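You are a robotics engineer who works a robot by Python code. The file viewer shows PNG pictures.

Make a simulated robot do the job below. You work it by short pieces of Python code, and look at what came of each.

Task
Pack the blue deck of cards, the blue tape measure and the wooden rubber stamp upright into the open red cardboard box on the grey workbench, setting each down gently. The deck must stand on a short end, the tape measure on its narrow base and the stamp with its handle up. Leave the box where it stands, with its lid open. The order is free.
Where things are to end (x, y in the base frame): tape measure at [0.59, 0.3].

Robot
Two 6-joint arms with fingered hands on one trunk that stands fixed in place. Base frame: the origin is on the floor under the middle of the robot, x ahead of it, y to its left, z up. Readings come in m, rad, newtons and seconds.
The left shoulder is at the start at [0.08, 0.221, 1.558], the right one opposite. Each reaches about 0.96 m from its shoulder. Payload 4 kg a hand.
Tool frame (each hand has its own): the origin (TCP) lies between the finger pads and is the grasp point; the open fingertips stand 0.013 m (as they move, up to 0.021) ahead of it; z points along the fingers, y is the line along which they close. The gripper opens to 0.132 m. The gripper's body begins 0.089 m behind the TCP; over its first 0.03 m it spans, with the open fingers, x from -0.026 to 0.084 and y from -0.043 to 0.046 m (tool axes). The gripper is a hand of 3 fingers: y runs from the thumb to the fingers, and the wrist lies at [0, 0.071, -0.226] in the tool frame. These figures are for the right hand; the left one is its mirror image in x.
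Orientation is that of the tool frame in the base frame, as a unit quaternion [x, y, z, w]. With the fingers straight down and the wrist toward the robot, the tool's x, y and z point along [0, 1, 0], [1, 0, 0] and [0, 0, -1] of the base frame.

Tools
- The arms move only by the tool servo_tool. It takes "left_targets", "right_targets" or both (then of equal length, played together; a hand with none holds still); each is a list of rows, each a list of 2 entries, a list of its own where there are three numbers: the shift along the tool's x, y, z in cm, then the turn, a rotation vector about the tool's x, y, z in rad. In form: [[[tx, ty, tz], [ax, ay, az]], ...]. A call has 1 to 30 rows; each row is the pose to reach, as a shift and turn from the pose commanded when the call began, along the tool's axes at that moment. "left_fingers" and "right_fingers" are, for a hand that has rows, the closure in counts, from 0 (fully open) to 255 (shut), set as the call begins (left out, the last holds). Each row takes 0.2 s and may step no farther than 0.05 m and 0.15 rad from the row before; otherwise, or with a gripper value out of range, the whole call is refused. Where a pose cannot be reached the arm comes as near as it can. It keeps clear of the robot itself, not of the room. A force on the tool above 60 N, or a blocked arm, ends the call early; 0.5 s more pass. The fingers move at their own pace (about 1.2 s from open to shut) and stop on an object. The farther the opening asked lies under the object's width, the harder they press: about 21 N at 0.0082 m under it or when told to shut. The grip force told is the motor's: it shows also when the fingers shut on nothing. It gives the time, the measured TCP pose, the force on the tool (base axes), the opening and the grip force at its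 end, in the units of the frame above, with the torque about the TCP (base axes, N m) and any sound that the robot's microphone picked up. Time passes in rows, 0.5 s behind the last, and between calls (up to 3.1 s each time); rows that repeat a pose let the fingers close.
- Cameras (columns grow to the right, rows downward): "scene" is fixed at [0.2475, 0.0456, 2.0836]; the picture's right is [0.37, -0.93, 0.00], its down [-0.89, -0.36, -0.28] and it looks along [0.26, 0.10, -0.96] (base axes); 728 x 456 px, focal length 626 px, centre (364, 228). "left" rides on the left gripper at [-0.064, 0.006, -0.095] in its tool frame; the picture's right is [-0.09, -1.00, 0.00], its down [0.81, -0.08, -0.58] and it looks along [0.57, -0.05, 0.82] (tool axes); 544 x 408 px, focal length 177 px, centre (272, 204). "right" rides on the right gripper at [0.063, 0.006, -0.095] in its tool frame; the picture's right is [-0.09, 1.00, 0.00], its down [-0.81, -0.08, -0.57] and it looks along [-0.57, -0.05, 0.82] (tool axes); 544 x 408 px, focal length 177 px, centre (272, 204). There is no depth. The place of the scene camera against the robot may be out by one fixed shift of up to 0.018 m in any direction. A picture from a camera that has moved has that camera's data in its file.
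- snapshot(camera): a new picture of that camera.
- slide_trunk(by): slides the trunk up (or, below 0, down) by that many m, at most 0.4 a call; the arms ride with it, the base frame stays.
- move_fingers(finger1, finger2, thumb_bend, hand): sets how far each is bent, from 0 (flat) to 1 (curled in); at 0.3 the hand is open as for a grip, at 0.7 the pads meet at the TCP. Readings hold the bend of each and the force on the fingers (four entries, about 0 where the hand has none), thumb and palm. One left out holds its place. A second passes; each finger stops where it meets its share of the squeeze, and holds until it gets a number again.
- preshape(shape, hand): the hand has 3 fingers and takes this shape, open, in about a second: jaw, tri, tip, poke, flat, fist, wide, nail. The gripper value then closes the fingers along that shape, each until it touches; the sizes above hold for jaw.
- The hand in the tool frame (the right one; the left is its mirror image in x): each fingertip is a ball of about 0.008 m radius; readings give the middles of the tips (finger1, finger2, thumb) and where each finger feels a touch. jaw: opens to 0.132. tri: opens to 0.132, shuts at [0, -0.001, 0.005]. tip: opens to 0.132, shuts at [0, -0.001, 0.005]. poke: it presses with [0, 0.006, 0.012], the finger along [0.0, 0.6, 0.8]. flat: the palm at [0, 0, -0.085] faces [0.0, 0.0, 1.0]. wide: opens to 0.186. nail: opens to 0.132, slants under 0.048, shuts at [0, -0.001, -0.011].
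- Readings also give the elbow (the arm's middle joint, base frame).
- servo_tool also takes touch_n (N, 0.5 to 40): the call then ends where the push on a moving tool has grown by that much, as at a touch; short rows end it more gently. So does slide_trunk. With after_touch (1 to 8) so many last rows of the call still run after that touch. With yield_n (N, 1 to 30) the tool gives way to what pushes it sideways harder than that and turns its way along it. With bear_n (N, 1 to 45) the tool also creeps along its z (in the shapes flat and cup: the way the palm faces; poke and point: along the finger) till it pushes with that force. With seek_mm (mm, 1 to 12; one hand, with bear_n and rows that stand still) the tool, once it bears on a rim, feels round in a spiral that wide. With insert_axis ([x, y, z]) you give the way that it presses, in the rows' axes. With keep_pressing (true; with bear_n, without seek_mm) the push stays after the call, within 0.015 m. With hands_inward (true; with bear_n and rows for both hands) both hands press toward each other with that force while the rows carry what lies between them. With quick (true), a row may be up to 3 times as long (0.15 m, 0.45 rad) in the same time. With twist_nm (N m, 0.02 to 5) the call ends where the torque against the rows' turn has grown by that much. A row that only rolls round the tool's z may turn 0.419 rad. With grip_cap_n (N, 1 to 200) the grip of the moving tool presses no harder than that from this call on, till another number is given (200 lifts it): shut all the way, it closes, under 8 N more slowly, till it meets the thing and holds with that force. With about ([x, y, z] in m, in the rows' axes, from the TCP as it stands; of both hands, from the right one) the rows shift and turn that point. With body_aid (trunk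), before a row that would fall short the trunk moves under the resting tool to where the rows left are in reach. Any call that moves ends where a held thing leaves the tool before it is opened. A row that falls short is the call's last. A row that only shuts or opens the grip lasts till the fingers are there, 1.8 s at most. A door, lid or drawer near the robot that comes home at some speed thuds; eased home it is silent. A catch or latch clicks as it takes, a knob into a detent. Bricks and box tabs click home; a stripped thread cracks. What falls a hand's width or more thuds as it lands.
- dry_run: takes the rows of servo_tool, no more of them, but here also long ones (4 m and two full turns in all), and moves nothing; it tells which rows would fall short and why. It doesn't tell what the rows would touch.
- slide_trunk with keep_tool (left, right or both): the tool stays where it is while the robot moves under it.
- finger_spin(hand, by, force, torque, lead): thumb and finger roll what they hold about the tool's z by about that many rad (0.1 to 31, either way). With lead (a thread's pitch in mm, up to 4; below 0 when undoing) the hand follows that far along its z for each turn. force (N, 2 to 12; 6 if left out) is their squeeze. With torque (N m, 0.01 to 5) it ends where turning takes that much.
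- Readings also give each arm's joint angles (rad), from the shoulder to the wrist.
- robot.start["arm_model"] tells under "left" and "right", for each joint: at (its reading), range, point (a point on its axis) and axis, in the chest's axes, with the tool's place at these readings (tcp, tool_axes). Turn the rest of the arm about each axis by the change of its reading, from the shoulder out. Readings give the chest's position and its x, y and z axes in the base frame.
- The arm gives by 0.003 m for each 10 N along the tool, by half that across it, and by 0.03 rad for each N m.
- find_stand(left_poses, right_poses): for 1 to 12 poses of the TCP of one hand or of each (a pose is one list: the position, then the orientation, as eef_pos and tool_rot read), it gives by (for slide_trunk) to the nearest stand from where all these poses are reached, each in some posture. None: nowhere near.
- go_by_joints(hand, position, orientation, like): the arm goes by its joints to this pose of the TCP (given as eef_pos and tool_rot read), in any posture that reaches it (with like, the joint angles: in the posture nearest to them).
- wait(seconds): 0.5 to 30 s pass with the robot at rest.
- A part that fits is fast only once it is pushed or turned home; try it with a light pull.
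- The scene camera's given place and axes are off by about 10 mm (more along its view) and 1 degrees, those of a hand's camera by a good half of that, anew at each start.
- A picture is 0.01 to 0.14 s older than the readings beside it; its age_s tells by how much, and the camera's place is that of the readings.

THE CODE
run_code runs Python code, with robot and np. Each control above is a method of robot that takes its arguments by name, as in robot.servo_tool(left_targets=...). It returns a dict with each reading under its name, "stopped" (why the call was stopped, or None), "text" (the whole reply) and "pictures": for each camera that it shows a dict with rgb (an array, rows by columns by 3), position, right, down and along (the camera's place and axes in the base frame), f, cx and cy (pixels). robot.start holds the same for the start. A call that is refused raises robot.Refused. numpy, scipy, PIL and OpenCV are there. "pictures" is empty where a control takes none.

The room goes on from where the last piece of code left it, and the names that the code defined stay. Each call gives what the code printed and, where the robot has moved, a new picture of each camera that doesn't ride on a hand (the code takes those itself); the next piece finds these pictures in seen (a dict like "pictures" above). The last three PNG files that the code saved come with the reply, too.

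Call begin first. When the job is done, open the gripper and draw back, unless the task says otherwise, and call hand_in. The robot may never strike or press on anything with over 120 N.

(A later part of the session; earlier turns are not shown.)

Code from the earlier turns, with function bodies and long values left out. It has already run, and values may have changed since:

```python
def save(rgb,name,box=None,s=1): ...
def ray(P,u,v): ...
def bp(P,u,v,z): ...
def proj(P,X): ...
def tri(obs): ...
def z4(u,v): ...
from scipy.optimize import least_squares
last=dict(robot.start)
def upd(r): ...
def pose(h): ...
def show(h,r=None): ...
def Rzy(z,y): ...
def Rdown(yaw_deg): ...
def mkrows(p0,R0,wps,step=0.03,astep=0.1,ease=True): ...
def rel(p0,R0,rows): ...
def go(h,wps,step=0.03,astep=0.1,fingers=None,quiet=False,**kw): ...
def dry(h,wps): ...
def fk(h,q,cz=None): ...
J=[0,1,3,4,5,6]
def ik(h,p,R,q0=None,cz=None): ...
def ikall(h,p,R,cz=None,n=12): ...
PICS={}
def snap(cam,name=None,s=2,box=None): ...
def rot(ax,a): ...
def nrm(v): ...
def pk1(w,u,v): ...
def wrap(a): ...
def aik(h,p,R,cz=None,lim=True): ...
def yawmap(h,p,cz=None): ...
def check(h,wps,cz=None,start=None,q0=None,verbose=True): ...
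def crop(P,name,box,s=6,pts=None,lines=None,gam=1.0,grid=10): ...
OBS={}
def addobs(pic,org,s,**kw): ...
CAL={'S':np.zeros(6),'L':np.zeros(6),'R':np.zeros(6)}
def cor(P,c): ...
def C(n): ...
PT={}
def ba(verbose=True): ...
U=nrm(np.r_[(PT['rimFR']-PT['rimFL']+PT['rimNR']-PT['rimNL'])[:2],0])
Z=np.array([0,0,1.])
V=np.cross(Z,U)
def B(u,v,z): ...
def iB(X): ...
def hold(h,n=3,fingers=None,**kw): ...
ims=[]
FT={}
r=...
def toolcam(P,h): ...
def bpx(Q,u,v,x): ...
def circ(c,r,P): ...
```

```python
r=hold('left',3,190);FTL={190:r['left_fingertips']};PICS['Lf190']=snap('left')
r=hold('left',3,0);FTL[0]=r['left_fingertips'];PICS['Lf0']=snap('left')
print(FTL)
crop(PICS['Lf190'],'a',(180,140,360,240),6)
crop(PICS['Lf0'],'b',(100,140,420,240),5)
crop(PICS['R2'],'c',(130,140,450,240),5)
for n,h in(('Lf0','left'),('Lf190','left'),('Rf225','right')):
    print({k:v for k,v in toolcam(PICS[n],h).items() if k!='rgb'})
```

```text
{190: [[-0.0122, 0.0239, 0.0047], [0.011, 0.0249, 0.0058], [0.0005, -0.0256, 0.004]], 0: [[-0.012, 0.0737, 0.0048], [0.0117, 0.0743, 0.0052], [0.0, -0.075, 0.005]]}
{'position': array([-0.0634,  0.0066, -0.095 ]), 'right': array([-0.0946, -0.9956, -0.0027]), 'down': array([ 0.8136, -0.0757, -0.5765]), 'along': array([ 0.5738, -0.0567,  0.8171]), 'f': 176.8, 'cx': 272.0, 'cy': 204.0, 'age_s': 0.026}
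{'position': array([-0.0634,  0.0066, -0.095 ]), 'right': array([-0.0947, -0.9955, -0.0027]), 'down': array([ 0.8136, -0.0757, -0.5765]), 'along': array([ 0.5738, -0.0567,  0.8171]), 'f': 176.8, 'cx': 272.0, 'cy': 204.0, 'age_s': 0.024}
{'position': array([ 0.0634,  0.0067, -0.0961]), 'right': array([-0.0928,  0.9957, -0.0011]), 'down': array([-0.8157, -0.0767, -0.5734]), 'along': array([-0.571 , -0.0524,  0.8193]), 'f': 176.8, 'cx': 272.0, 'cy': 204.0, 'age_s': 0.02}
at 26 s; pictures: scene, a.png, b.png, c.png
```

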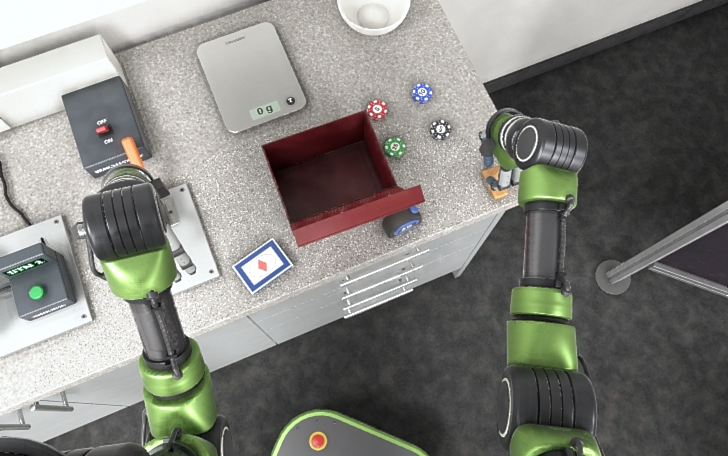

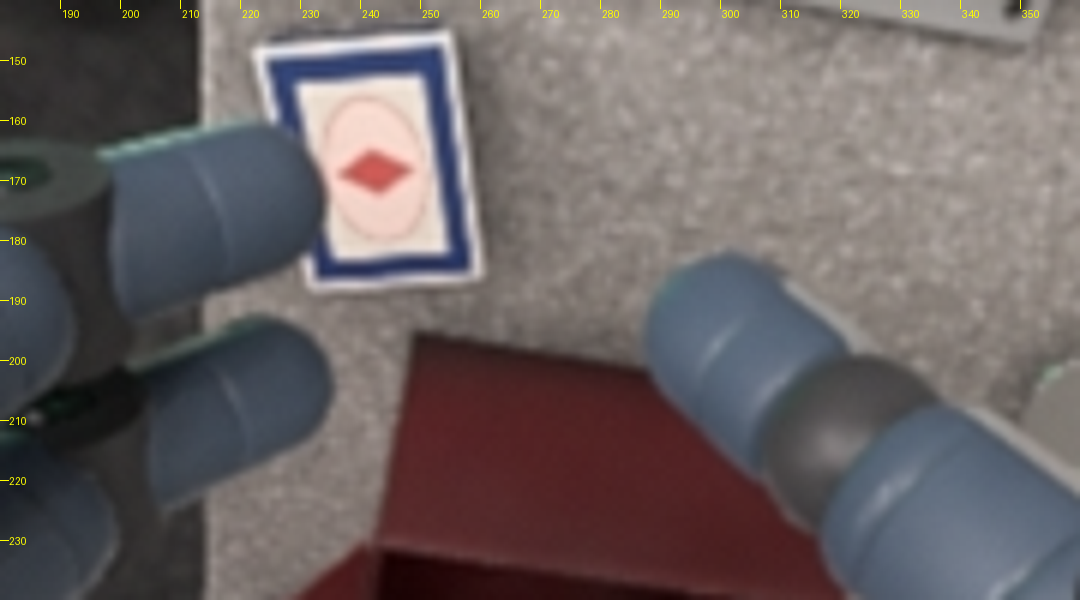

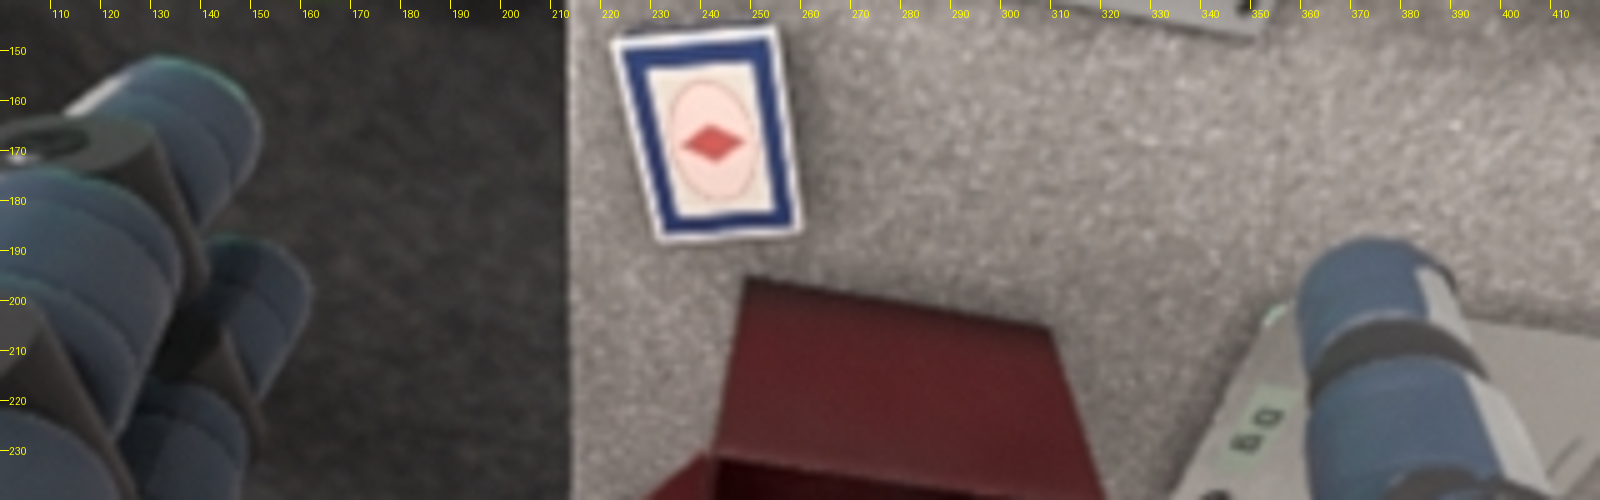

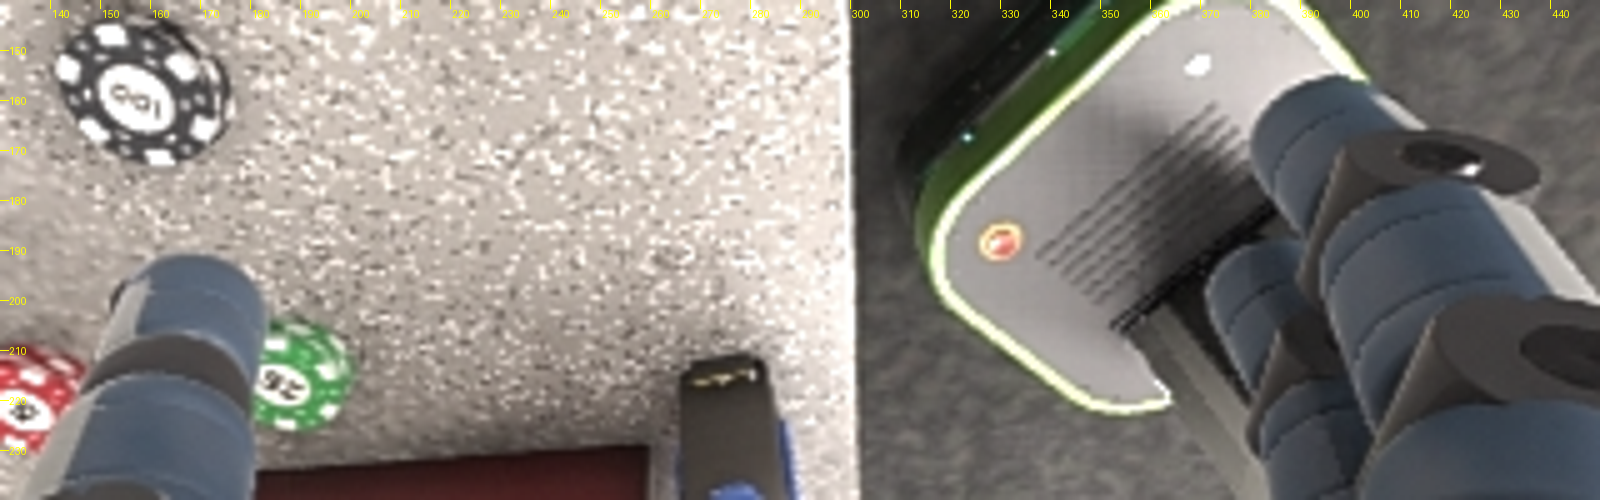

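```python
w=[(B(.325,.0,1.03),Rdown(-136)),(B(.325,.0,.945),Rdown(-136))]
check('right',w)
go('right',w,step=.02,fingers=190)
snap('right','R3')
r=go('right',[(B(.325,.0,.905),Rdown(-136))],step=.003,touch_n=2.5)
print(r['right_fingertips'])
r=robot.wait(seconds=.5);upd(r);show('right');print(r['right_mean force'])
go('right',[(B(.325,.0,.99),Rdown(-136))],step=.02,fingers=100)
snap('right','R4');
```

```text
[0.7171 0.0484 1.03  ] margin 0.40 jump 0.10 q [-0.36  0.76  0.    0.75  0.33 -0.88  2.6 ] elbow [ 0.35 -0.12  1.31] wrist [ 0.67 -0.    1.26]
  out of reach [0.7171 0.0484 0.962 ]
t=28.0 right stop=None p=[0.7179 0.0495 0.9697] z=[ 0.0018 -0.0008 -1.    ] y=[-0.7212 -0.6927 -0.0008] F=[0.3, 0.1, 1.0] T=[0.0, 0.02, 0.0] w=0.0334 gf=0.1 ff=[0.0, 0.1, 0.0, 0.0, 0.0, 0.1] q=[-0.358, 0.97, 0.0, 0.157, 0.532, -0.527, 2.353]
   > right hand out of reach, approached as far as the arm can: row 7 (row 7: the arm is stretched; short by 0.006 m and 0.0 rad)
   > right joints allow a turn about the tool's z of: [0.175, 0.0]
t=28.8 right stop=None p=[0.7167 0.0475 0.967 ] z=[ 0.0026  0.0011 -1.    ] y=[-0.7212 -0.6927 -0.0026] F=[-0.2, 0.6, 0.5] T=[-0.03, -0.02, 0.01] w=0.0334 gf=0.0 ff=[0.1, 0.0, 0.0, 0.0, 0.1, 0.0] q=[-0.358, 0.932, 0.0, 0.227, 0.506, -0.557, 2.382]
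   > right hand out of reach, approached as far as the arm can: row 2 (row 2: the arm is stretched; short by 0.004 m and 0.0 rad)
   > right joints allow a turn about the tool's z of: [0.175, 0.0]
[[0.012, 0.0243, 0.0041], [-0.0113, 0.0244, 0.0053], [-0.0005, -0.026, 0.0036]]
t=29.3 right stop=None p=[0.7169 0.0477 0.967 ] z=[ 0.0026  0.0011 -1.    ] y=[-0.7212 -0.6927 -0.0026] F=[0.6, 0.8, 0.1] T=[0.0, 0.01, -0.01] w=0.0334 gf=0.1 ff=[0.0, 0.0, 0.0, 0.0, 0.0, 0.1] q=[-0.358, 0.934, 0.0, 0.227, 0.506, -0.557, 2.382]
[-0.11, 0.1, -0.07]
t=31.1 right stop=None p=[0.7171 0.0474 0.9921] z=[ 0.0018 -0.0008 -1.    ] y=[-0.7212 -0.6927 -0.0008] F=[0.2, 0.2, -0.2] T=[0.02, 0.01, 0.02] w=0.0796 gf=0.1 ff=[0.0, 0.1, 0.0, 0.0, 0.0, 0.0] q=[-0.358, 0.794, 0.0, 0.578, 0.386, -0.75, 2.534]
   > right joints allow a turn about the tool's z of: [0.175, -0.349]
at 31 s; pictures: scene, R3.png, R4.png
```

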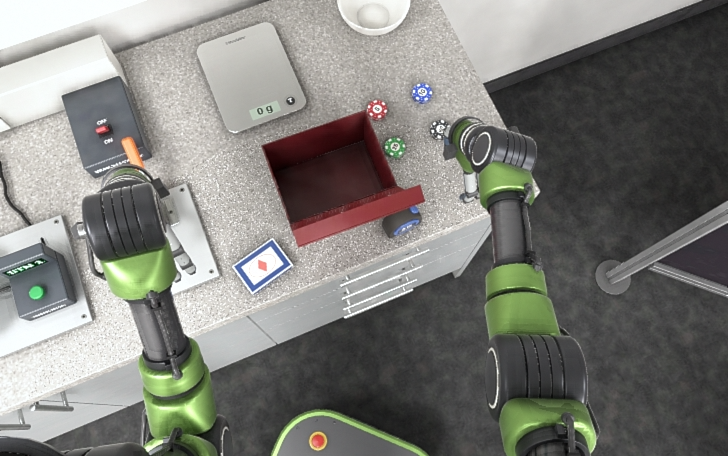

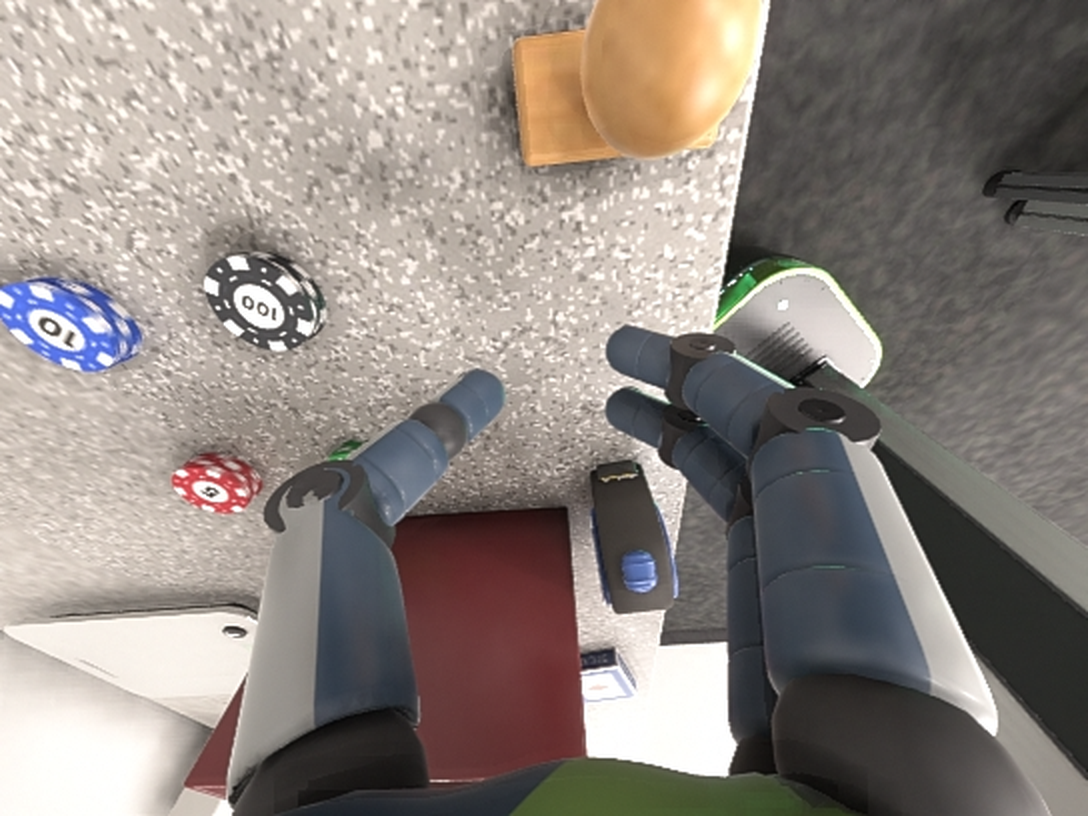

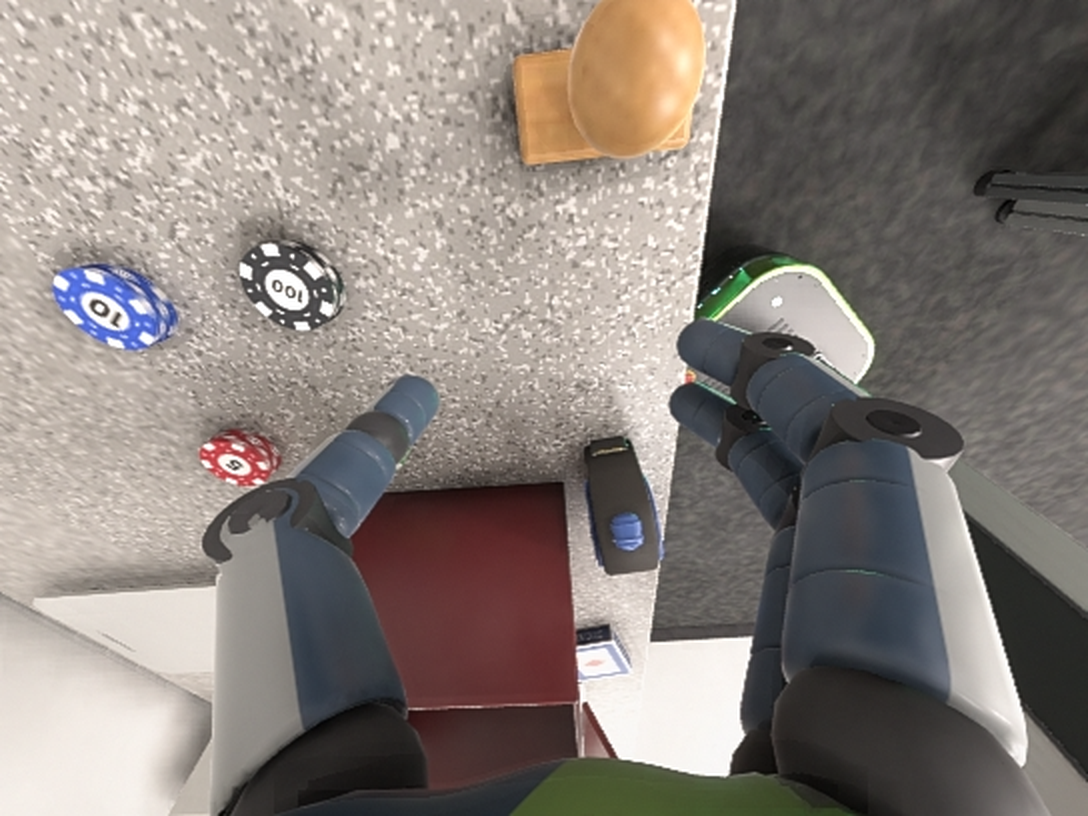

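```python
crop(PICS['R3'],'a',(0,0,400,400),3,gam=.8,grid=20)
crop(PICS['R4'],'b',(0,0,400,400),3,gam=.8,grid=20)
crop(PICS['R3'],'c',(270,215,360,365),7,gam=.6)
```

```text
at 31 s; pictures: a.png, b.png, c.png
```

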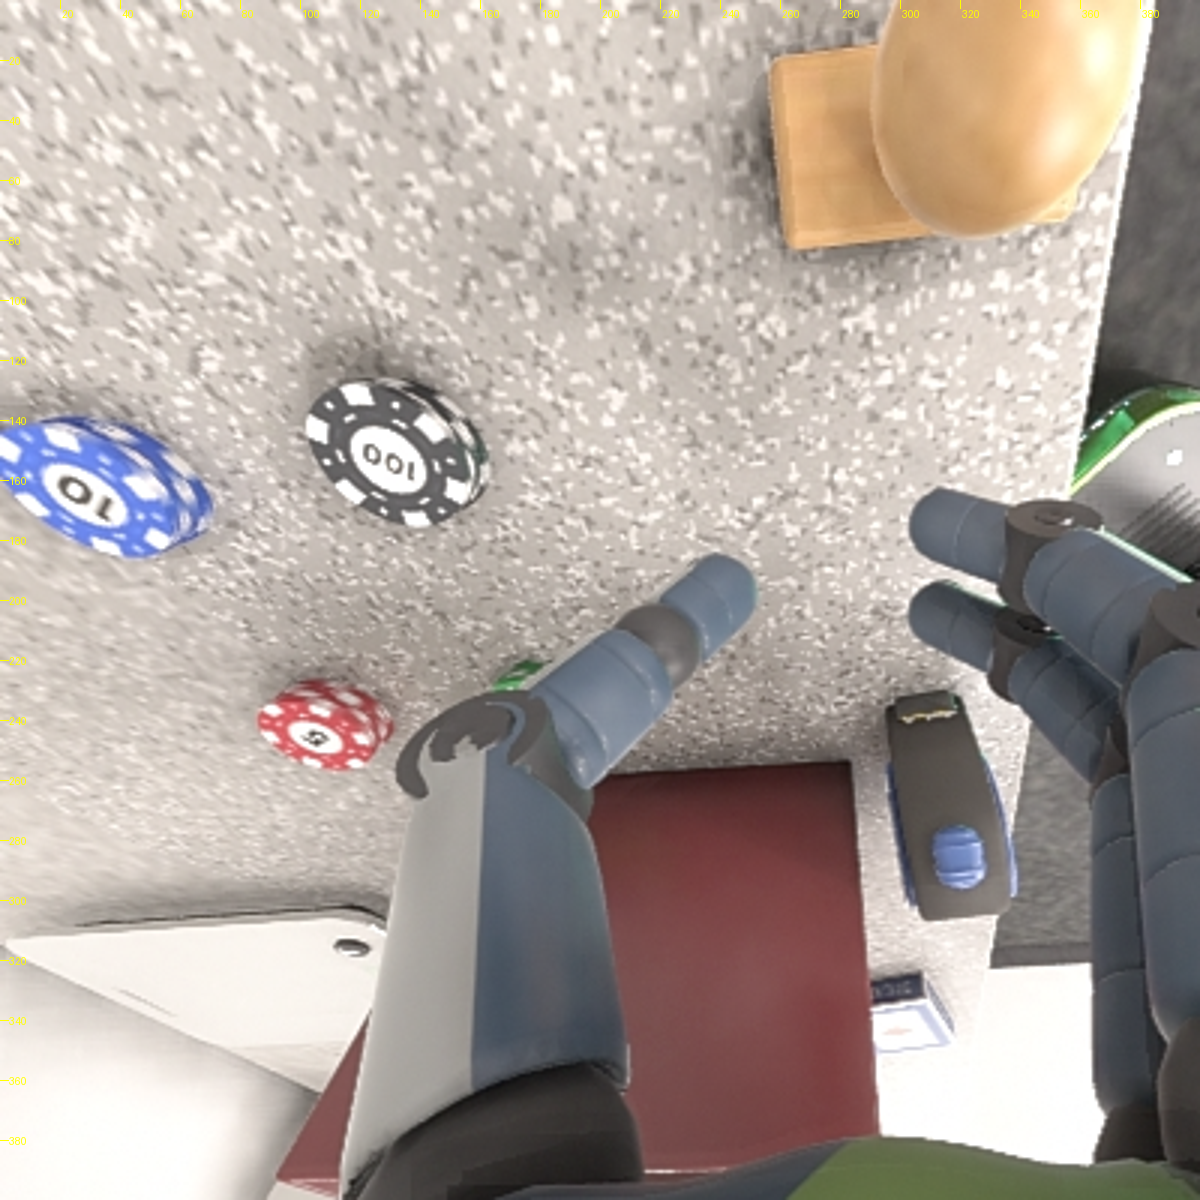

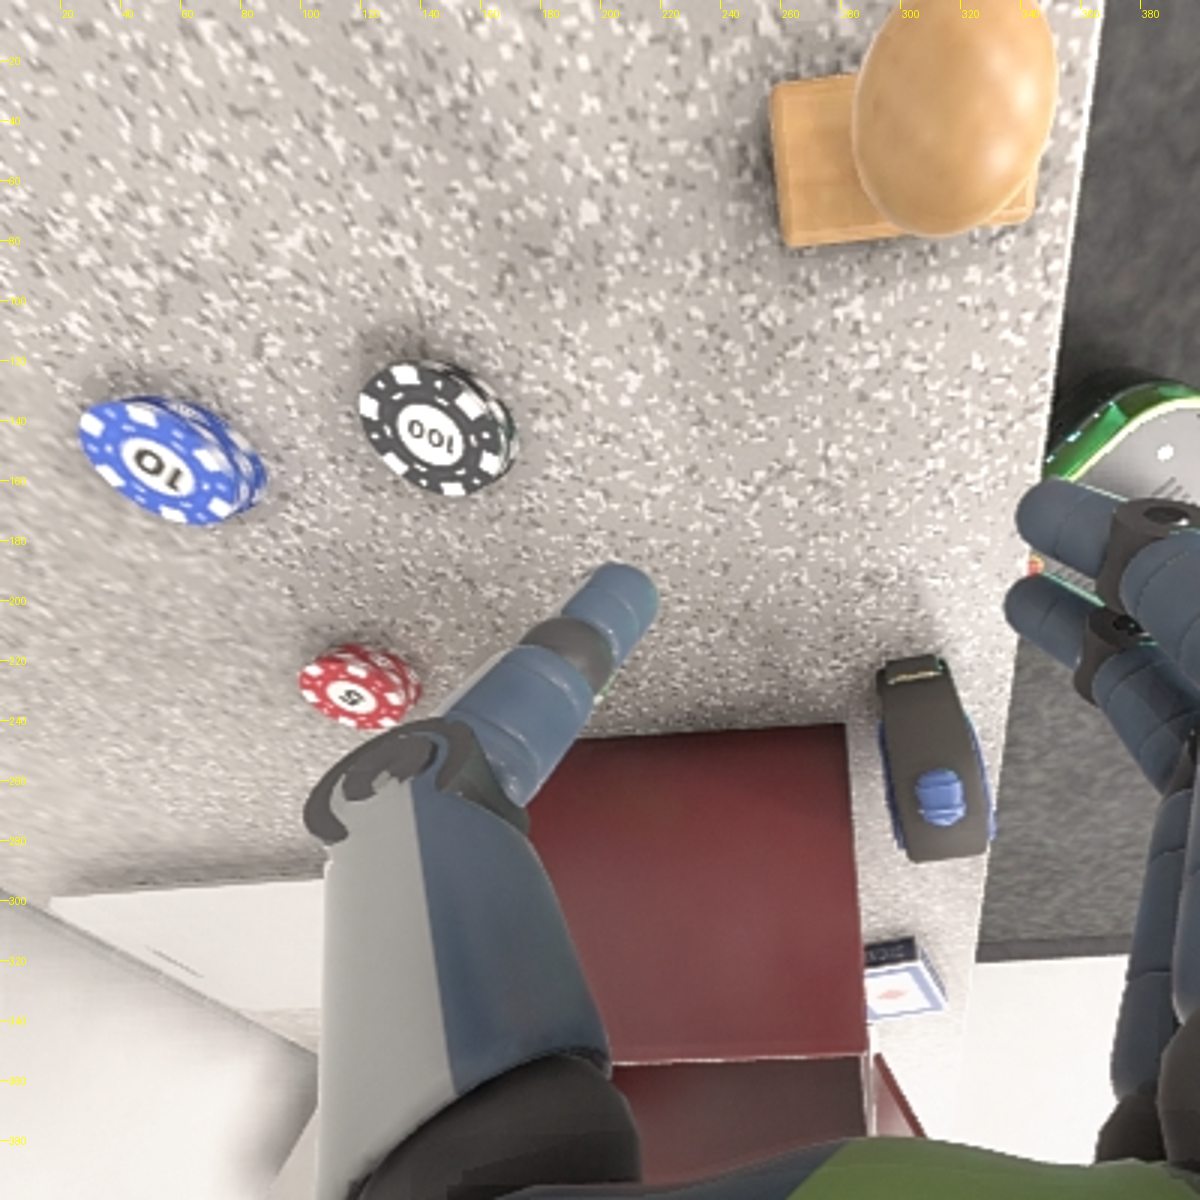

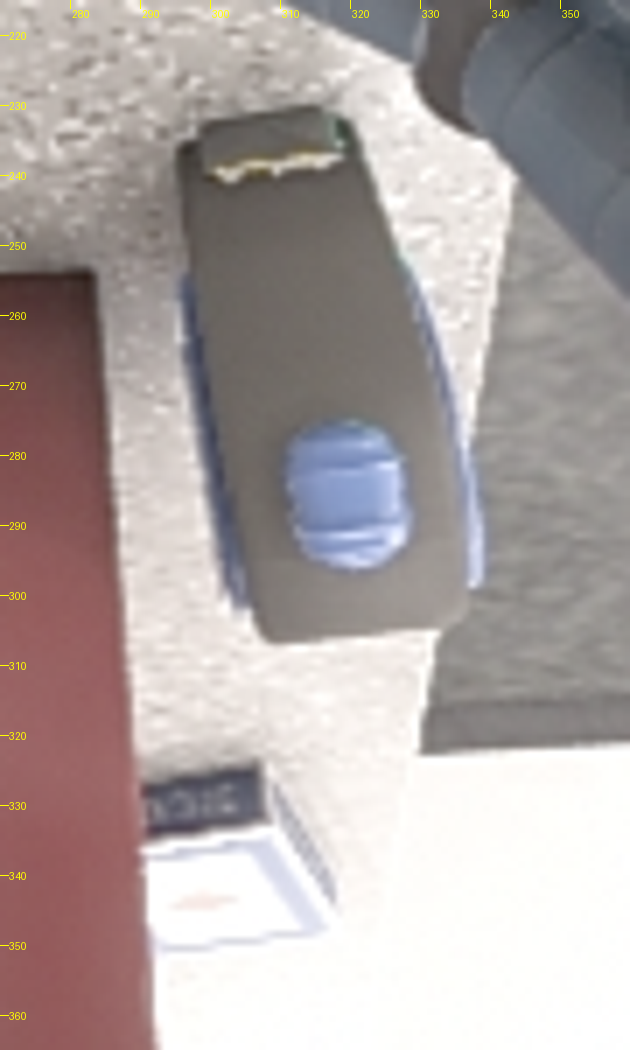

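```python
addobs('R3',(0,0),3,cb=(86,496),ck=(388,460),cr=(315,737),stFL=(791,247),stFR=(775,59),baseNR=(850,762))
addobs('R3',(270,215),7,lock=(349,494),hook=(277,165),dia=(202,901),dC=(270,823),dD=(339,922))
addobs('R4',(0,0),3,cb=(158,468),ck=(430,435),cr=(351,696),stFL=(788,245),stFR=(774,85),stNL=(1032,219),baseNR=(845,724),lock=(941,796),hook=(913,675),rimNR=(866,1053),dia=(892,994),dD=(946,1008))
TC={'L':toolcam(PICS['Lf0'],'left'),'R':dict(position=np.array([.0632,.0064,-.0955]),right=np.array([-.0928,.9957,-.0011]),down=np.array([-.8157,-.0767,-.5734]),along=np.array([-.571,-.0524,.8193]),f=176.8,cx=272,cy=204)}
TC['L']['position']=np.array([-.0635,.0064,-.095])
t190=np.array([[.012,.0243,.005],[-.012,.0243,.005],[0,-.0252,.004]]);t0=np.array([[.012,.074,.005],[-.012,.074,.005],[0,-.0747,.0042]]);mir=np.array([-1,1,1])
TIPS=[('L',t190*mir,[(234.2,1,160.3),(235.3,1,192.5),(287.3,-1,182.2)]),('L',t0*mir,[(152.2,1,151.2),(162.4,1,187.2),(359.5,-1,187.3)]),
('R',t190,[(302.3,-1,162.5),(301.8,-1,194),(253.2,1,184.3)]),('R',t0,[(380.2,-1,155),(371,-1,188.3),(183,1,190.7)])]
def tipres(cal,rad):
    out=[]
    for k,T,ob in TIPS:
        Q=cor(TC[k],cal[k])
        for i,(c,(u,s,v)) in enumerate(zip(T,ob)):
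            d=c-Q['position'];r=rad[int(i==2)]
            n=nrm(Q['right']-Q['along']*(u-Q['cx'])/Q['f']);out.append(n@d+s*r)
            n=nrm(Q['down']-Q['along']*(v-Q['cy'])/Q['f']);out.append(n@d-r)
    return np.array(out)
def ba(verbose=True):
    names=[k for k in OBS if len(OBS[k])>1]
    X0=[tri([(C(p),*uv) for p,uv in OBS[k].items()])[0] for k in names]
    sig={'S':[.012,.012,.015,.015,.015,.015],'L':[.004]*3+[.009]*3,'R':[.004]*3+[.009]*3}
    def f(x):
        cal={k:x[6*i:6*i+6] for i,k in enumerate('SLR')};res=[cal[k]/sig[k] for k in 'SLR']
        res.append(tipres(cal,x[-2:])/.0005);res.append((x[-2:]-.008)/.0005)
        Pc={p:cor(PICS[p],cal[p[0]]) for p in {p for k in names for p in OBS[k]}}
        for i,k in enumerate(names):
            for p,uv in OBS[k].items(): res.append((proj(Pc[p],x[18+3*i:21+3*i])-uv)/.7)
        return np.concatenate(res)
    s=least_squares(f,np.r_[CAL['S'],CAL['L'],CAL['R'],np.ravel(X0),.008,.008],loss='soft_l1',x_scale=.01)
    for i,k in enumerate('SLR'):CAL[k]=s.x[6*i:6*i+6];print(k,CAL[k])
    print('rad',s.x[-2:],np.round(tipres(CAL,s.x[-2:])*1000,1))
    for i,k in enumerate(names):
        PT[k]=s.x[18+3*i:21+3*i]
        if verbose:print(k,PT[k],iB(PT[k]),{p:round(float(np.linalg.norm(proj(C(p),PT[k])-uv)),1) for p,uv in OBS[k].items()})
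ba()
w=[(B(-.11,.07,1.10),Rdown(-125)),(B(-.095,.085,.96),Rdown(-134))]
check('left',w)
```

```text
S [-0.0102  0.0036  0.0154  0.0088  0.0085 -0.0128]
L [ 0.0077  0.0028  0.0038  0.0003 -0.0024  0.0064]
R [-0.0057  0.0027 -0.0022  0.0056  0.0114 -0.0007]
rad [0.0074 0.0082] [ 0.2 -1.   0.3  0.2 -0.   0.1 -0.2 -0.  -0.  -0.1  0.   0.4 -0.  -0.2
  0.1  0.2 -0.3  0.2 -0.3  0.1  0.1  0.3  0.5 -0.3]
dA [0.4044 0.3721 0.9258] [-0.1251  0.0006  0.9258] {'S0': 0.1, 'L2': 0.9, 'L1': 0.6, 'R1': 1.8}
dB [0.4843 0.3252 0.9286] [-0.0359  0.0254  0.9286] {'S0': 0.4, 'L2': 0.7, 'L1': 0.2}
dC [0.4514 0.2684 0.9273] [-0.0179 -0.0377  0.9273] {'S0': 0.6, 'L2': 0.7, 'R1': 0.2, 'R3': 0.5}
dD [0.3722 0.3146 0.9261] [-0.1062 -0.0625  0.9261] {'S0': 0.4, 'L2': 0.3, 'L1': 0.9, 'R1': 2.0, 'R3': 0.9, 'R4': 1.0}
dia [0.4283 0.3201 0.9281] [-0.0711 -0.0183  0.9281] {'S0': 0.5, 'L2': 0.1, 'L1': 0.8, 'R1': 0.4, 'R2': 0.5, 'R3': 0.4, 'R4': 0.1}
s1 [0.4309 0.6039 0.9227] [-0.2731  0.181   0.9227] {'S0': 0.5, 'L2': 0.5, 'L1': 0.3}
s2 [0.5061 0.529  0.924 ] [-0.167   0.1829  0.924 ] {'S0': 0.3, 'L2': 0.3, 'L1': 0.2}
s3 [0.3819 0.4047 0.9242] [-0.1642  0.0072  0.9242] {'S0': 0.2, 'L2': 0.2, 'L1': 0.3}
s4 [0.3074 0.4799 0.9228] [-0.27    0.006   0.9228] {'S0': 0.3, 'L2': 0.3, 'L1': 0.2}
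rimFL [0.6087 0.3891 1.0381] [0.0049 0.1593 1.0381] {'S0': 0.1, 'L2': 0.2, 'L1': 0.3}
rimFR [0.7451 0.2463 1.0359] [0.2023 0.1578 1.0359] {'S0': 0.1, 'L2': 0.6, 'L1': 0.5}
rimNL [0.4956 0.2824 1.0373] [0.0028 0.0037 1.0373] {'S0': 0.6, 'L2': 0.2, 'R2': 0.4}
rimNR [0.6301 0.1385 1.0369] [0.1997 0.0002 1.0369] {'S0': 0.7, 'L2': 0.6, 'R1': 1.4, 'R2': 0.2, 'R4': 0.1}
foldL [0.4326 0.2257 1.1801] [-0.0003 -0.081   1.1801] {'S0': 0.4, 'L2': 0.3}
tipL [0.4497 0.2413 1.1915] [ 0.0003 -0.0578  1.1915] {'S0': 0.1, 'L2': 0.0}
tipR [0.5881 0.0949 1.1931] [ 0.2018 -0.0603  1.1931] {'S0': 0.4, 'L2': 0.4}
lever [0.5366 0.637  1.0023] [-0.2233  0.28    1.0023] {'S0': 1.3, 'L2': 1.2, 'L1': 1.2}
baseNL [0.4943 0.2829 0.9165] [0.0015 0.0032 0.9165] {'L2': 0.2, 'L1': 0.2}
baseFL [0.6048 0.3906 0.9182] [0.0011 0.1574 0.9182] {'L2': 0.3, 'L1': 0.4}
cb [0.8835 0.175  0.9249] [0.3498 0.2076 0.9249] {'R1': 0.5, 'R2': 1.1, 'S0': 0.1, 'R3': 0.5, 'R4': 0.2}
ck [0.8211 0.1119 0.9237] [0.3518 0.1188 0.9237] {'R1': 0.5, 'R2': 0.4, 'S0': 0.3, 'R3': 0.2, 'R4': 0.5}
cr [0.8134 0.2457 0.924 ] [0.2503 0.2065 0.924 ] {'R1': 0.3, 'R2': 0.6, 'S0': 0.2, 'R3': 0.1, 'R4': 0.3}
knob [ 0.7539 -0.0263  0.9705] [ 0.4042 -0.0256  0.9705] {'R1': 0.4, 'R2': 0.3, 'S0': 0.3}
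stNR [ 0.7414 -0.0583  0.9216] [ 0.4185 -0.0568  0.9216] {'R1': 1.5, 'R2': 0.3, 'S0': 0.9}
stNL [ 0.7205 -0.0373  0.9249] [ 0.3889 -0.0572  0.9249] {'R1': 1.3, 'R2': 0.7, 'S0': 0.6, 'R4': 0.2}
stFR [ 0.7849 -0.0164  0.9256] [0.4187 0.0036 0.9256] {'R1': 0.4, 'R2': 1.4, 'R3': 0.4, 'R4': 0.8}
lock [0.6245 0.0974 0.9727] [ 0.2253 -0.0324  0.9727] {'R1': 0.3, 'R2': 0.7, 'S0': 0.2, 'R3': 0.3, 'R4': 0.1}
hook [0.6348 0.0889 0.9232] [ 0.2386 -0.031   0.9232] {'R1': 0.4, 'R2': 0.4, 'R3': 0.5, 'R4': 0.6}
cg [0.7498 0.1817 0.9237] [0.252  0.1162 0.9237] {'R2': 0.1, 'S0': 0.1}
stFL [0.7648 0.0048 0.928 ] [0.3894 0.0039 0.928 ] {'R2': 1.0, 'S0': 0.2, 'R3': 0.4, 'R4': 0.6}
baseNR [0.6325 0.1358 0.9147] [0.2033 0.0001 0.9147] {'R2': 0.5, 'R3': 0.2, 'R4': 0.3}
  [0.4647 0.4095 1.1   ] margin 0.13 jump 0.06 q [ 0.37  0.04  0.    2.06 -0.37 -1.5  -2.64] elbow [0.13 0.24 1.19] wrist [0.42 0.35 1.33]
  [0.4859 0.4092 0.96  ] margin 0.36 jump 0.06 q [ 0.37 -0.    0.    1.69 -0.31 -1.06 -2.64] elbow [0.12 0.23 1.18] wrist [0.44 0.36 1.19]
at 31 s; pictures: none, as the robot has not moved
```

```python
for c,off,pts in[(110,0,dict(pip=(750,182),dip=(632,104),tp=(125,268))),(150,860,dict(pip=(1580,179),dip=(1460,104),tp=(1012,257))),(190,0,dict(pip=(683,173),dip=(563,104),tp=(180,248))),(225,860,dict(pip=(1508,168),dip=(1393,105),tp=(1067,243)))]:
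    Q=cor(TC['R'],'R')
    print(c,{k:bpx(Q,70+(u-off)/2,120+v/2,x) for (k,(u,v)),x in zip(pts.items(),(.024,.022,.012))})
print('open',bpx(Q,449,209,.024),bpx(Q,418,171.5,.022),bpx(Q,132.5,256,.012))
print('edges at 190: pip outer',bpx(Q,70+742/2,120+190/2,.024),'thumb outer',bpx(Q,70+126/2,120+270/2,.012),'mcp',bpx(Q,70+800/2,120+470/2,.02),bpx(Q,70+88/2,120+540/2,.008))
for n,(u,v) in dict(sc1=(234,133),sc2=(308,104),sc3=(197,48),bowl=(373,12),sw=(150,157),sw2=(93,178)).items(): print(n,iB(bp(C('S0'),u,v,.93)))
print([iB(bp(C('S0'),u,v,.913)) for u,v in[(540,191),(257,309),(130,360)]],[iB(bp(C('L2'),u,v,.913)) for u,v in[(212,20),(213.5,180)]],[iB(bp(C('R4'),u,v,.913)) for u,v in[(366,10),(350,150)]])
```

```text
110 {'pip': array([ 0.024 ,  0.0535, -0.054 ]), 'dip': array([ 0.022 ,  0.0536, -0.0198]), 'tp': array([ 0.012 , -0.0583, -0.0523])}
150 {'pip': array([ 0.024 ,  0.0498, -0.0527]), 'dip': array([ 0.022 ,  0.0466, -0.0184]), 'tp': array([ 0.012 , -0.0543, -0.0499])}
190 {'pip': array([ 0.024 ,  0.0453, -0.0504]), 'dip': array([ 0.022 ,  0.0382, -0.0167]), 'tp': array([ 0.012 , -0.0495, -0.0479])}
225 {'pip': array([ 0.024 ,  0.0407, -0.0483]), 'dip': array([ 0.022 ,  0.031 , -0.0159]), 'tp': array([ 0.012 , -0.0442, -0.047 ])}
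open [ 0.024   0.0554 -0.0532] [ 0.022   0.0673 -0.022 ] [ 0.012  -0.0577 -0.0534]
edges at 190: pip outer [ 0.024   0.0509 -0.0558] thumb outer [ 0.012  -0.0578 -0.0529] mcp [ 0.02    0.0324 -0.0886] [ 0.008  -0.0404 -0.0894]
sc1 [-0.036   0.2576  0.93  ]
sc2 [0.1227 0.2641 0.93  ]
sc3 [-0.0465  0.4687  0.93  ]
bowl [0.3258 0.4172 0.93  ]
sw [-0.2048  0.2685  0.93  ]
sw2 [-0.3192  0.2663  0.93  ]
[array([ 0.4835, -0.0718,  0.913 ]), array([-0.1091, -0.088 ,  0.913 ]), array([-0.3515, -0.0913,  0.913 ])] [array([-0.2889, -0.0857,  0.913 ]), array([-0.0229, -0.0826,  0.913 ])] [array([ 0.4231, -0.0715,  0.913 ]), array([ 0.3253, -0.0762,  0.913 ])]
at 31 s; pictures: none, as the robot has not moved
```

```python
ZB=.913
MB=np.column_stack([U,V,Z])
def obb(c,half,R=np.eye(3)): return (B(*c),MB@R,np.array(half,float))
def aabb(u0,u1,v0,v1,z0,z1): return obb(((u0+u1)/2,(v0+v1)/2,(z0+z1)/2),((u1-u0)/2,(v1-v0)/2,(z1-z0)/2))
def slab(v0,z0,v1,z1,u0,u1):
    a=np.arctan2(z1-z0,v1-v0);return obb(((u0+u1)/2,(v0+v1)/2,(z0+z1)/2),((u1-u0)/2,np.hypot(v1-v0,z1-z0)/2,.001),rot([1,0,0],a))
def Rz(d): return rot([0,0,1],np.radians(d))
ENV=dict(bench=aabb(-1.5,.485,-.085,.6,.6,ZB),wL=aabb(.002,.004,.002,.158,ZB,1.038),wR=aabb(.199,.201,.002,.158,ZB,1.038),wN=aabb(.002,.201,.001,.003,ZB,1.038),wF=aabb(.002,.201,.157,.159,ZB,1.038),
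 lid=slab(0,1.038,-.083,1.181,0,.203),flap=slab(-.083,1.181,-.058,1.193,0,.203),plate=aabb(-.283,-.155,-.005,.195,ZB,.925),clamp=aabb(-.245,-.195,.07,.29,ZB,1.02),scale=aabb(-.045,.13,.255,.48,ZB,.94),sw=aabb(-.33,-.2,.26,.45,ZB,1.0),
 stamp=aabb(.388,.42,-.058,.005,ZB,.988),tape=obb((.2,-.039,.947),(.036,.018,.034),Rz(10)),deck=obb((-.071,-.018,ZB+.008),(.046,.033,.008),Rz(15.5)),chips=aabb(.23,.375,.095,.23,ZB,.926))
def sdf(X,b):
    d=np.abs((X-b[0])@b[1])-b[2];return np.linalg.norm(np.maximum(d,0),axis=1)+np.minimum(d.max(1),0)
def chain(pts,n=3):
    o=[]
    for a,b in zip(pts[:-1],pts[1:]):
        for t in np.linspace(0,1,n+1): o.append(np.array(a)*(1-t)+np.array(b)*t)
    return o
_HS={}
def handsph(h,w):
    key=(h,round(w,3))
    if key in _HS:return _HS[key]
    I=lambda v:np.interp(w,[0,.016,.034,.054,.074,.132],v)
    yt=w/2+.008;yd=I([.026,.033,.040,.048,.055,.069]);yp=I([.038,.043,.048,.052,.056,.059]);S=[];N=[]
    for x,s in((.012,1),(-.012,1),(0,-1)):
        c=chain([(x,s*yt,.005,.008),(x,s*yd,-.015,.0105),(x,s*(yp+(s<0)*.001),-.049,.0125),(x,s*.031,-.092,.015)]);S+=c;N+=['fing']*len(c)
    for x in(-.016,.01,.04,.072):
        for y in(-.033,0,.034):
            for z in(-.098,-.126):S.append((x,y,z,.013));N.append('body')
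    c=chain([(0,.005,-.15,.048),(0,.071,-.226,.06)],4);S+=c;N+=['wrist']*len(c)
    S=np.array(S,float)
    if h=='left':S[:,0]*=-1
    _HS[key]=(S,N);return S,N
def armpts(h,q,cz=None):
    pts=fk(h,q,cz)[2]
    return np.array(chain([np.r_[pts[1],.07],np.r_[pts[3],.07]],6)+chain([np.r_[pts[3],.06],np.r_[pts[3]*.65+pts[5]*.35,.048],np.r_[pts[5],.045]],8))
def clear(h,p,R,q,w,cz=None,skip=(),held=None):
    S,N=handsph(h,w);X=S[:,:3]@R.T+p;r=S[:,3];N=list(N)
    if held is not None: X=np.vstack([X,held[:,:3]@R.T+p]);r=np.r_[r,held[:,3]];N+=['held']*len(held)
    if q is not None:
        A=armpts(h,q,cz);X=np.vstack([X,A[:,:3]]);r=np.r_[r,A[:,3]];N+=['arm']*len(A)
    out={}
    for k,b in ENV.items():
        if k in skip:continue
        d=sdf(X,b)-r;i=d.argmin();out[k]=(d[i],N[i])
    return out
def check(h,wps,w=None,cz=None,start=None,q0=None,skip=(),held=None,verbose=True):
    p0,R0=pose(h) if start is None else start
    if w is None:w=last[h+'_gripper_width']
    q=np.array(last[h+'_joint angles'] if q0 is None else q0);pa,Ra=np.array(p0),R0;ok=True;mc=9
    for wp in wps:
        wm=9;jump=0;cl={}
        for p,R in mkrows(pa,Ra,[wp],0.01,0.05):
            s=aik(h,p,R,cz,lim=False)
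            if not s: print('  OUT OF REACH',iB(p));return dict(ok=False,q=q,clear=-1)
            qn,mg=min(s,key=lambda x:np.abs(wrap(x[0]-q)).sum())
            jump=max(jump,np.abs(qn-q).max());q=qn;wm=min(wm,mg)
            for k,v in clear(h,p,R,q,w,cz,skip,held).items():
                if k not in cl or v[0]<cl[k][0]:cl[k]=v
        pa,Ra=np.array(wp[0]),wp[1];ok&=wm>0 and jump<.5
        top=sorted(cl.items(),key=lambda x:x[1][0])[:4];mc=min(mc,top[0][1][0])
        if verbose:print(f'  {np.round(iB(pa),3)} mg {wm:.2f} jump {jump:.2f} q {np.round(q[J],2)} |',' '.join(f'{k}:{v[0]*1000:.0f}({v[1]})' for k,v in top))
    return dict(ok=ok,q=q,clear=mc,end=(pa,Ra))
def sgo(h,wps,minclear=.003,w=None,skip=(),held=None,**kw):
    c=check(h,wps,w=w,skip=skip,held=held)
    assert c['ok'] and c['clear']>minclear,'path refused by my check'
    return go(h,wps,**kw)
w=[(B(-.13,.08,1.12),Rdown(-125)),(B(-.095,.10,1.04),Rdown(-130)),(B(-.095,.10,.945),Rdown(-130))]
check('left',w,w=.034);
```

```text
[-0.13  0.08  1.12] mg 0.12 jump 0.04 q [ 0.43  0.07  2.09 -0.33 -1.54 -2.7 ] | clamp:105(fing) lid:129(fing) wL:131(fing) flap:131(fing)
  [-0.095  0.1    1.04 ] mg 0.30 jump 0.03 q [ 0.37  0.07  1.85 -0.33 -1.29 -2.65] | wL:72(fing) clamp:82(fing) flap:84(wrist) lid:90(fing)
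  [-0.095  0.1    0.945] mg 0.36 jump 0.03 q [ 0.37  0.04  1.59 -0.37 -1.03 -2.55] | bench:19(fing) clamp:21(body) deck:45(fing) plate:45(fing)
at 31 s; pictures: none, as the robot has not moved
```

```python
w=[(B(-.13,.08,1.12),Rdown(-125)),(B(-.085,.09,1.04),Rdown(-130))]
sgo('left',w,w=.06,fingers=150)
snap('left','L3')
sgo('left',[(B(-.08,.10,.945),Rdown(-130))],step=.02,fingers=190)
r=go('left',[(B(-.08,.10,.915),Rdown(-130))],step=.002,touch_n=2)
r=upd(robot.wait(seconds=.5));show('left');print(r['left_mean force'],r['left_fingertips'])
p,R=pose('left');print([p+R@t for t in r['left_fingertips']])
go('left',[(B(-.08,.10,.99),Rdown(-130))],step=.02,fingers=60)
snap('left','L4');
```

```text
[-0.13  0.08  1.12] mg 0.12 jump 0.04 q [ 0.43  0.07  2.09 -0.33 -1.54 -2.7 ] | clamp:103(fing) lid:122(fing) flap:128(fing) wL:129(fing)
  [-0.085  0.09   1.04 ] mg 0.31 jump 0.03 q [ 0.34  0.05  1.86 -0.34 -1.3  -2.62] | wL:61(fing) lid:70(fing) wN:71(fing) flap:71(wrist)
t=33.2 left stop=None p=[0.4954 0.4045 1.0395] z=[ 0.0014  0.0038 -1.    ] y=[-0.6426 -0.7662 -0.0038] F=[0.6, -0.7, -0.3] T=[0.01, 0.02, 0.02] w=0.0545 gf=0.0 ff=[0.1, 0.0, 0.0, 0.1, 0.1, 0.0] q=[0.337, 0.042, 0.0, 1.88, -0.347, -1.307, -2.621]
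   > left joints allow a turn about the tool's z of: [0.349, -1.222]
  [-0.08   0.1    0.945] mg 0.39 jump 0.04 q [ 0.34  0.06  1.58 -0.39 -1.04 -2.51] | bench:19(fing) clamp:33(body) deck:35(fing) wL:50(body)
t=34.7 left stop=None p=[0.5079 0.4091 0.9464] z=[ 0.0019 -0.0007 -1.    ] y=[-0.6494 -0.7605 -0.0007] F=[-0.3, 0.1, -0.5] T=[0.0, -0.03, 0.01] w=0.0328 gf=0.0 ff=[0.0, 0.0, 0.1, 0.0, 0.0, 0.1] q=[0.34, 0.052, 0.0, 1.593, -0.379, -1.047, -2.529]
   > left joints allow a turn about the tool's z of: [0.349, -1.745]
t=37.9 left stop=stopped in row 13 (left hand): the force on the tool changed by as much as was asked; the commanded pose now lies on the row's line, as far along as the tool got p=[0.5067 0.4099 0.925 ] z=[-0.0007 -0.0019 -1.    ] y=[-0.6426 -0.7662  0.0019] F=[-0.4, 0.5, 0.0] T=[-0.01, 0.02, 0.0] w=0.0339 gf=0.0 ff=[0.0, 0.1, 0.1, 0.0, 0.0, 0.0] q=[0.339, 0.056, 0.0, 1.527, -0.4, -0.995, -2.489]
   > left joints allow a turn about the tool's z of: [0.349, -1.92]
   > stopped in row 13 (left hand): the force on the tool changed by as much as was asked; the commanded pose now lies on the row's line, as far along as the tool got
t=38.4 left stop=None p=[0.5071 0.4087 0.9241] z=[-0.0007 -0.0019 -1.    ] y=[-0.6426 -0.7662  0.0019] F=[-0.6, -1.2, 0.2] T=[-0.01, -0.01, 0.0] w=0.0333 gf=0.0 ff=[0.1, 0.4, 0.0, 0.0, 0.1, 0.1] q=[0.337, 0.054, 0.0, 1.529, -0.401, -0.997, -2.489]
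[0.16, -0.28, 0.19] [[-0.0127, 0.0252, 0.0055], [0.0117, 0.0251, 0.0065], [0.0, -0.026, 0.0038]]
[array([0.4812, 0.3975, 0.9186]), array([0.4999, 0.3819, 0.9177]), array([0.5238, 0.4286, 0.9203])]
t=39.8 left stop=None p=[0.5067 0.4089 0.991 ] z=[-0.0007 -0.0019 -1.    ] y=[-0.6426 -0.7662  0.0019] F=[0.5, -0.6, -0.2] T=[0.01, -0.03, 0.0] w=0.1021 gf=0.1 ff=[0.0, 0.0, 0.1, 0.0, 0.0, 0.1] q=[0.339, 0.054, 0.0, 1.721, -0.361, -1.173, -2.571]
   > left joints allow a turn about the tool's z of: [0.349, -1.396]
at 40 s; pictures: scene, L3.png, L4.png
```

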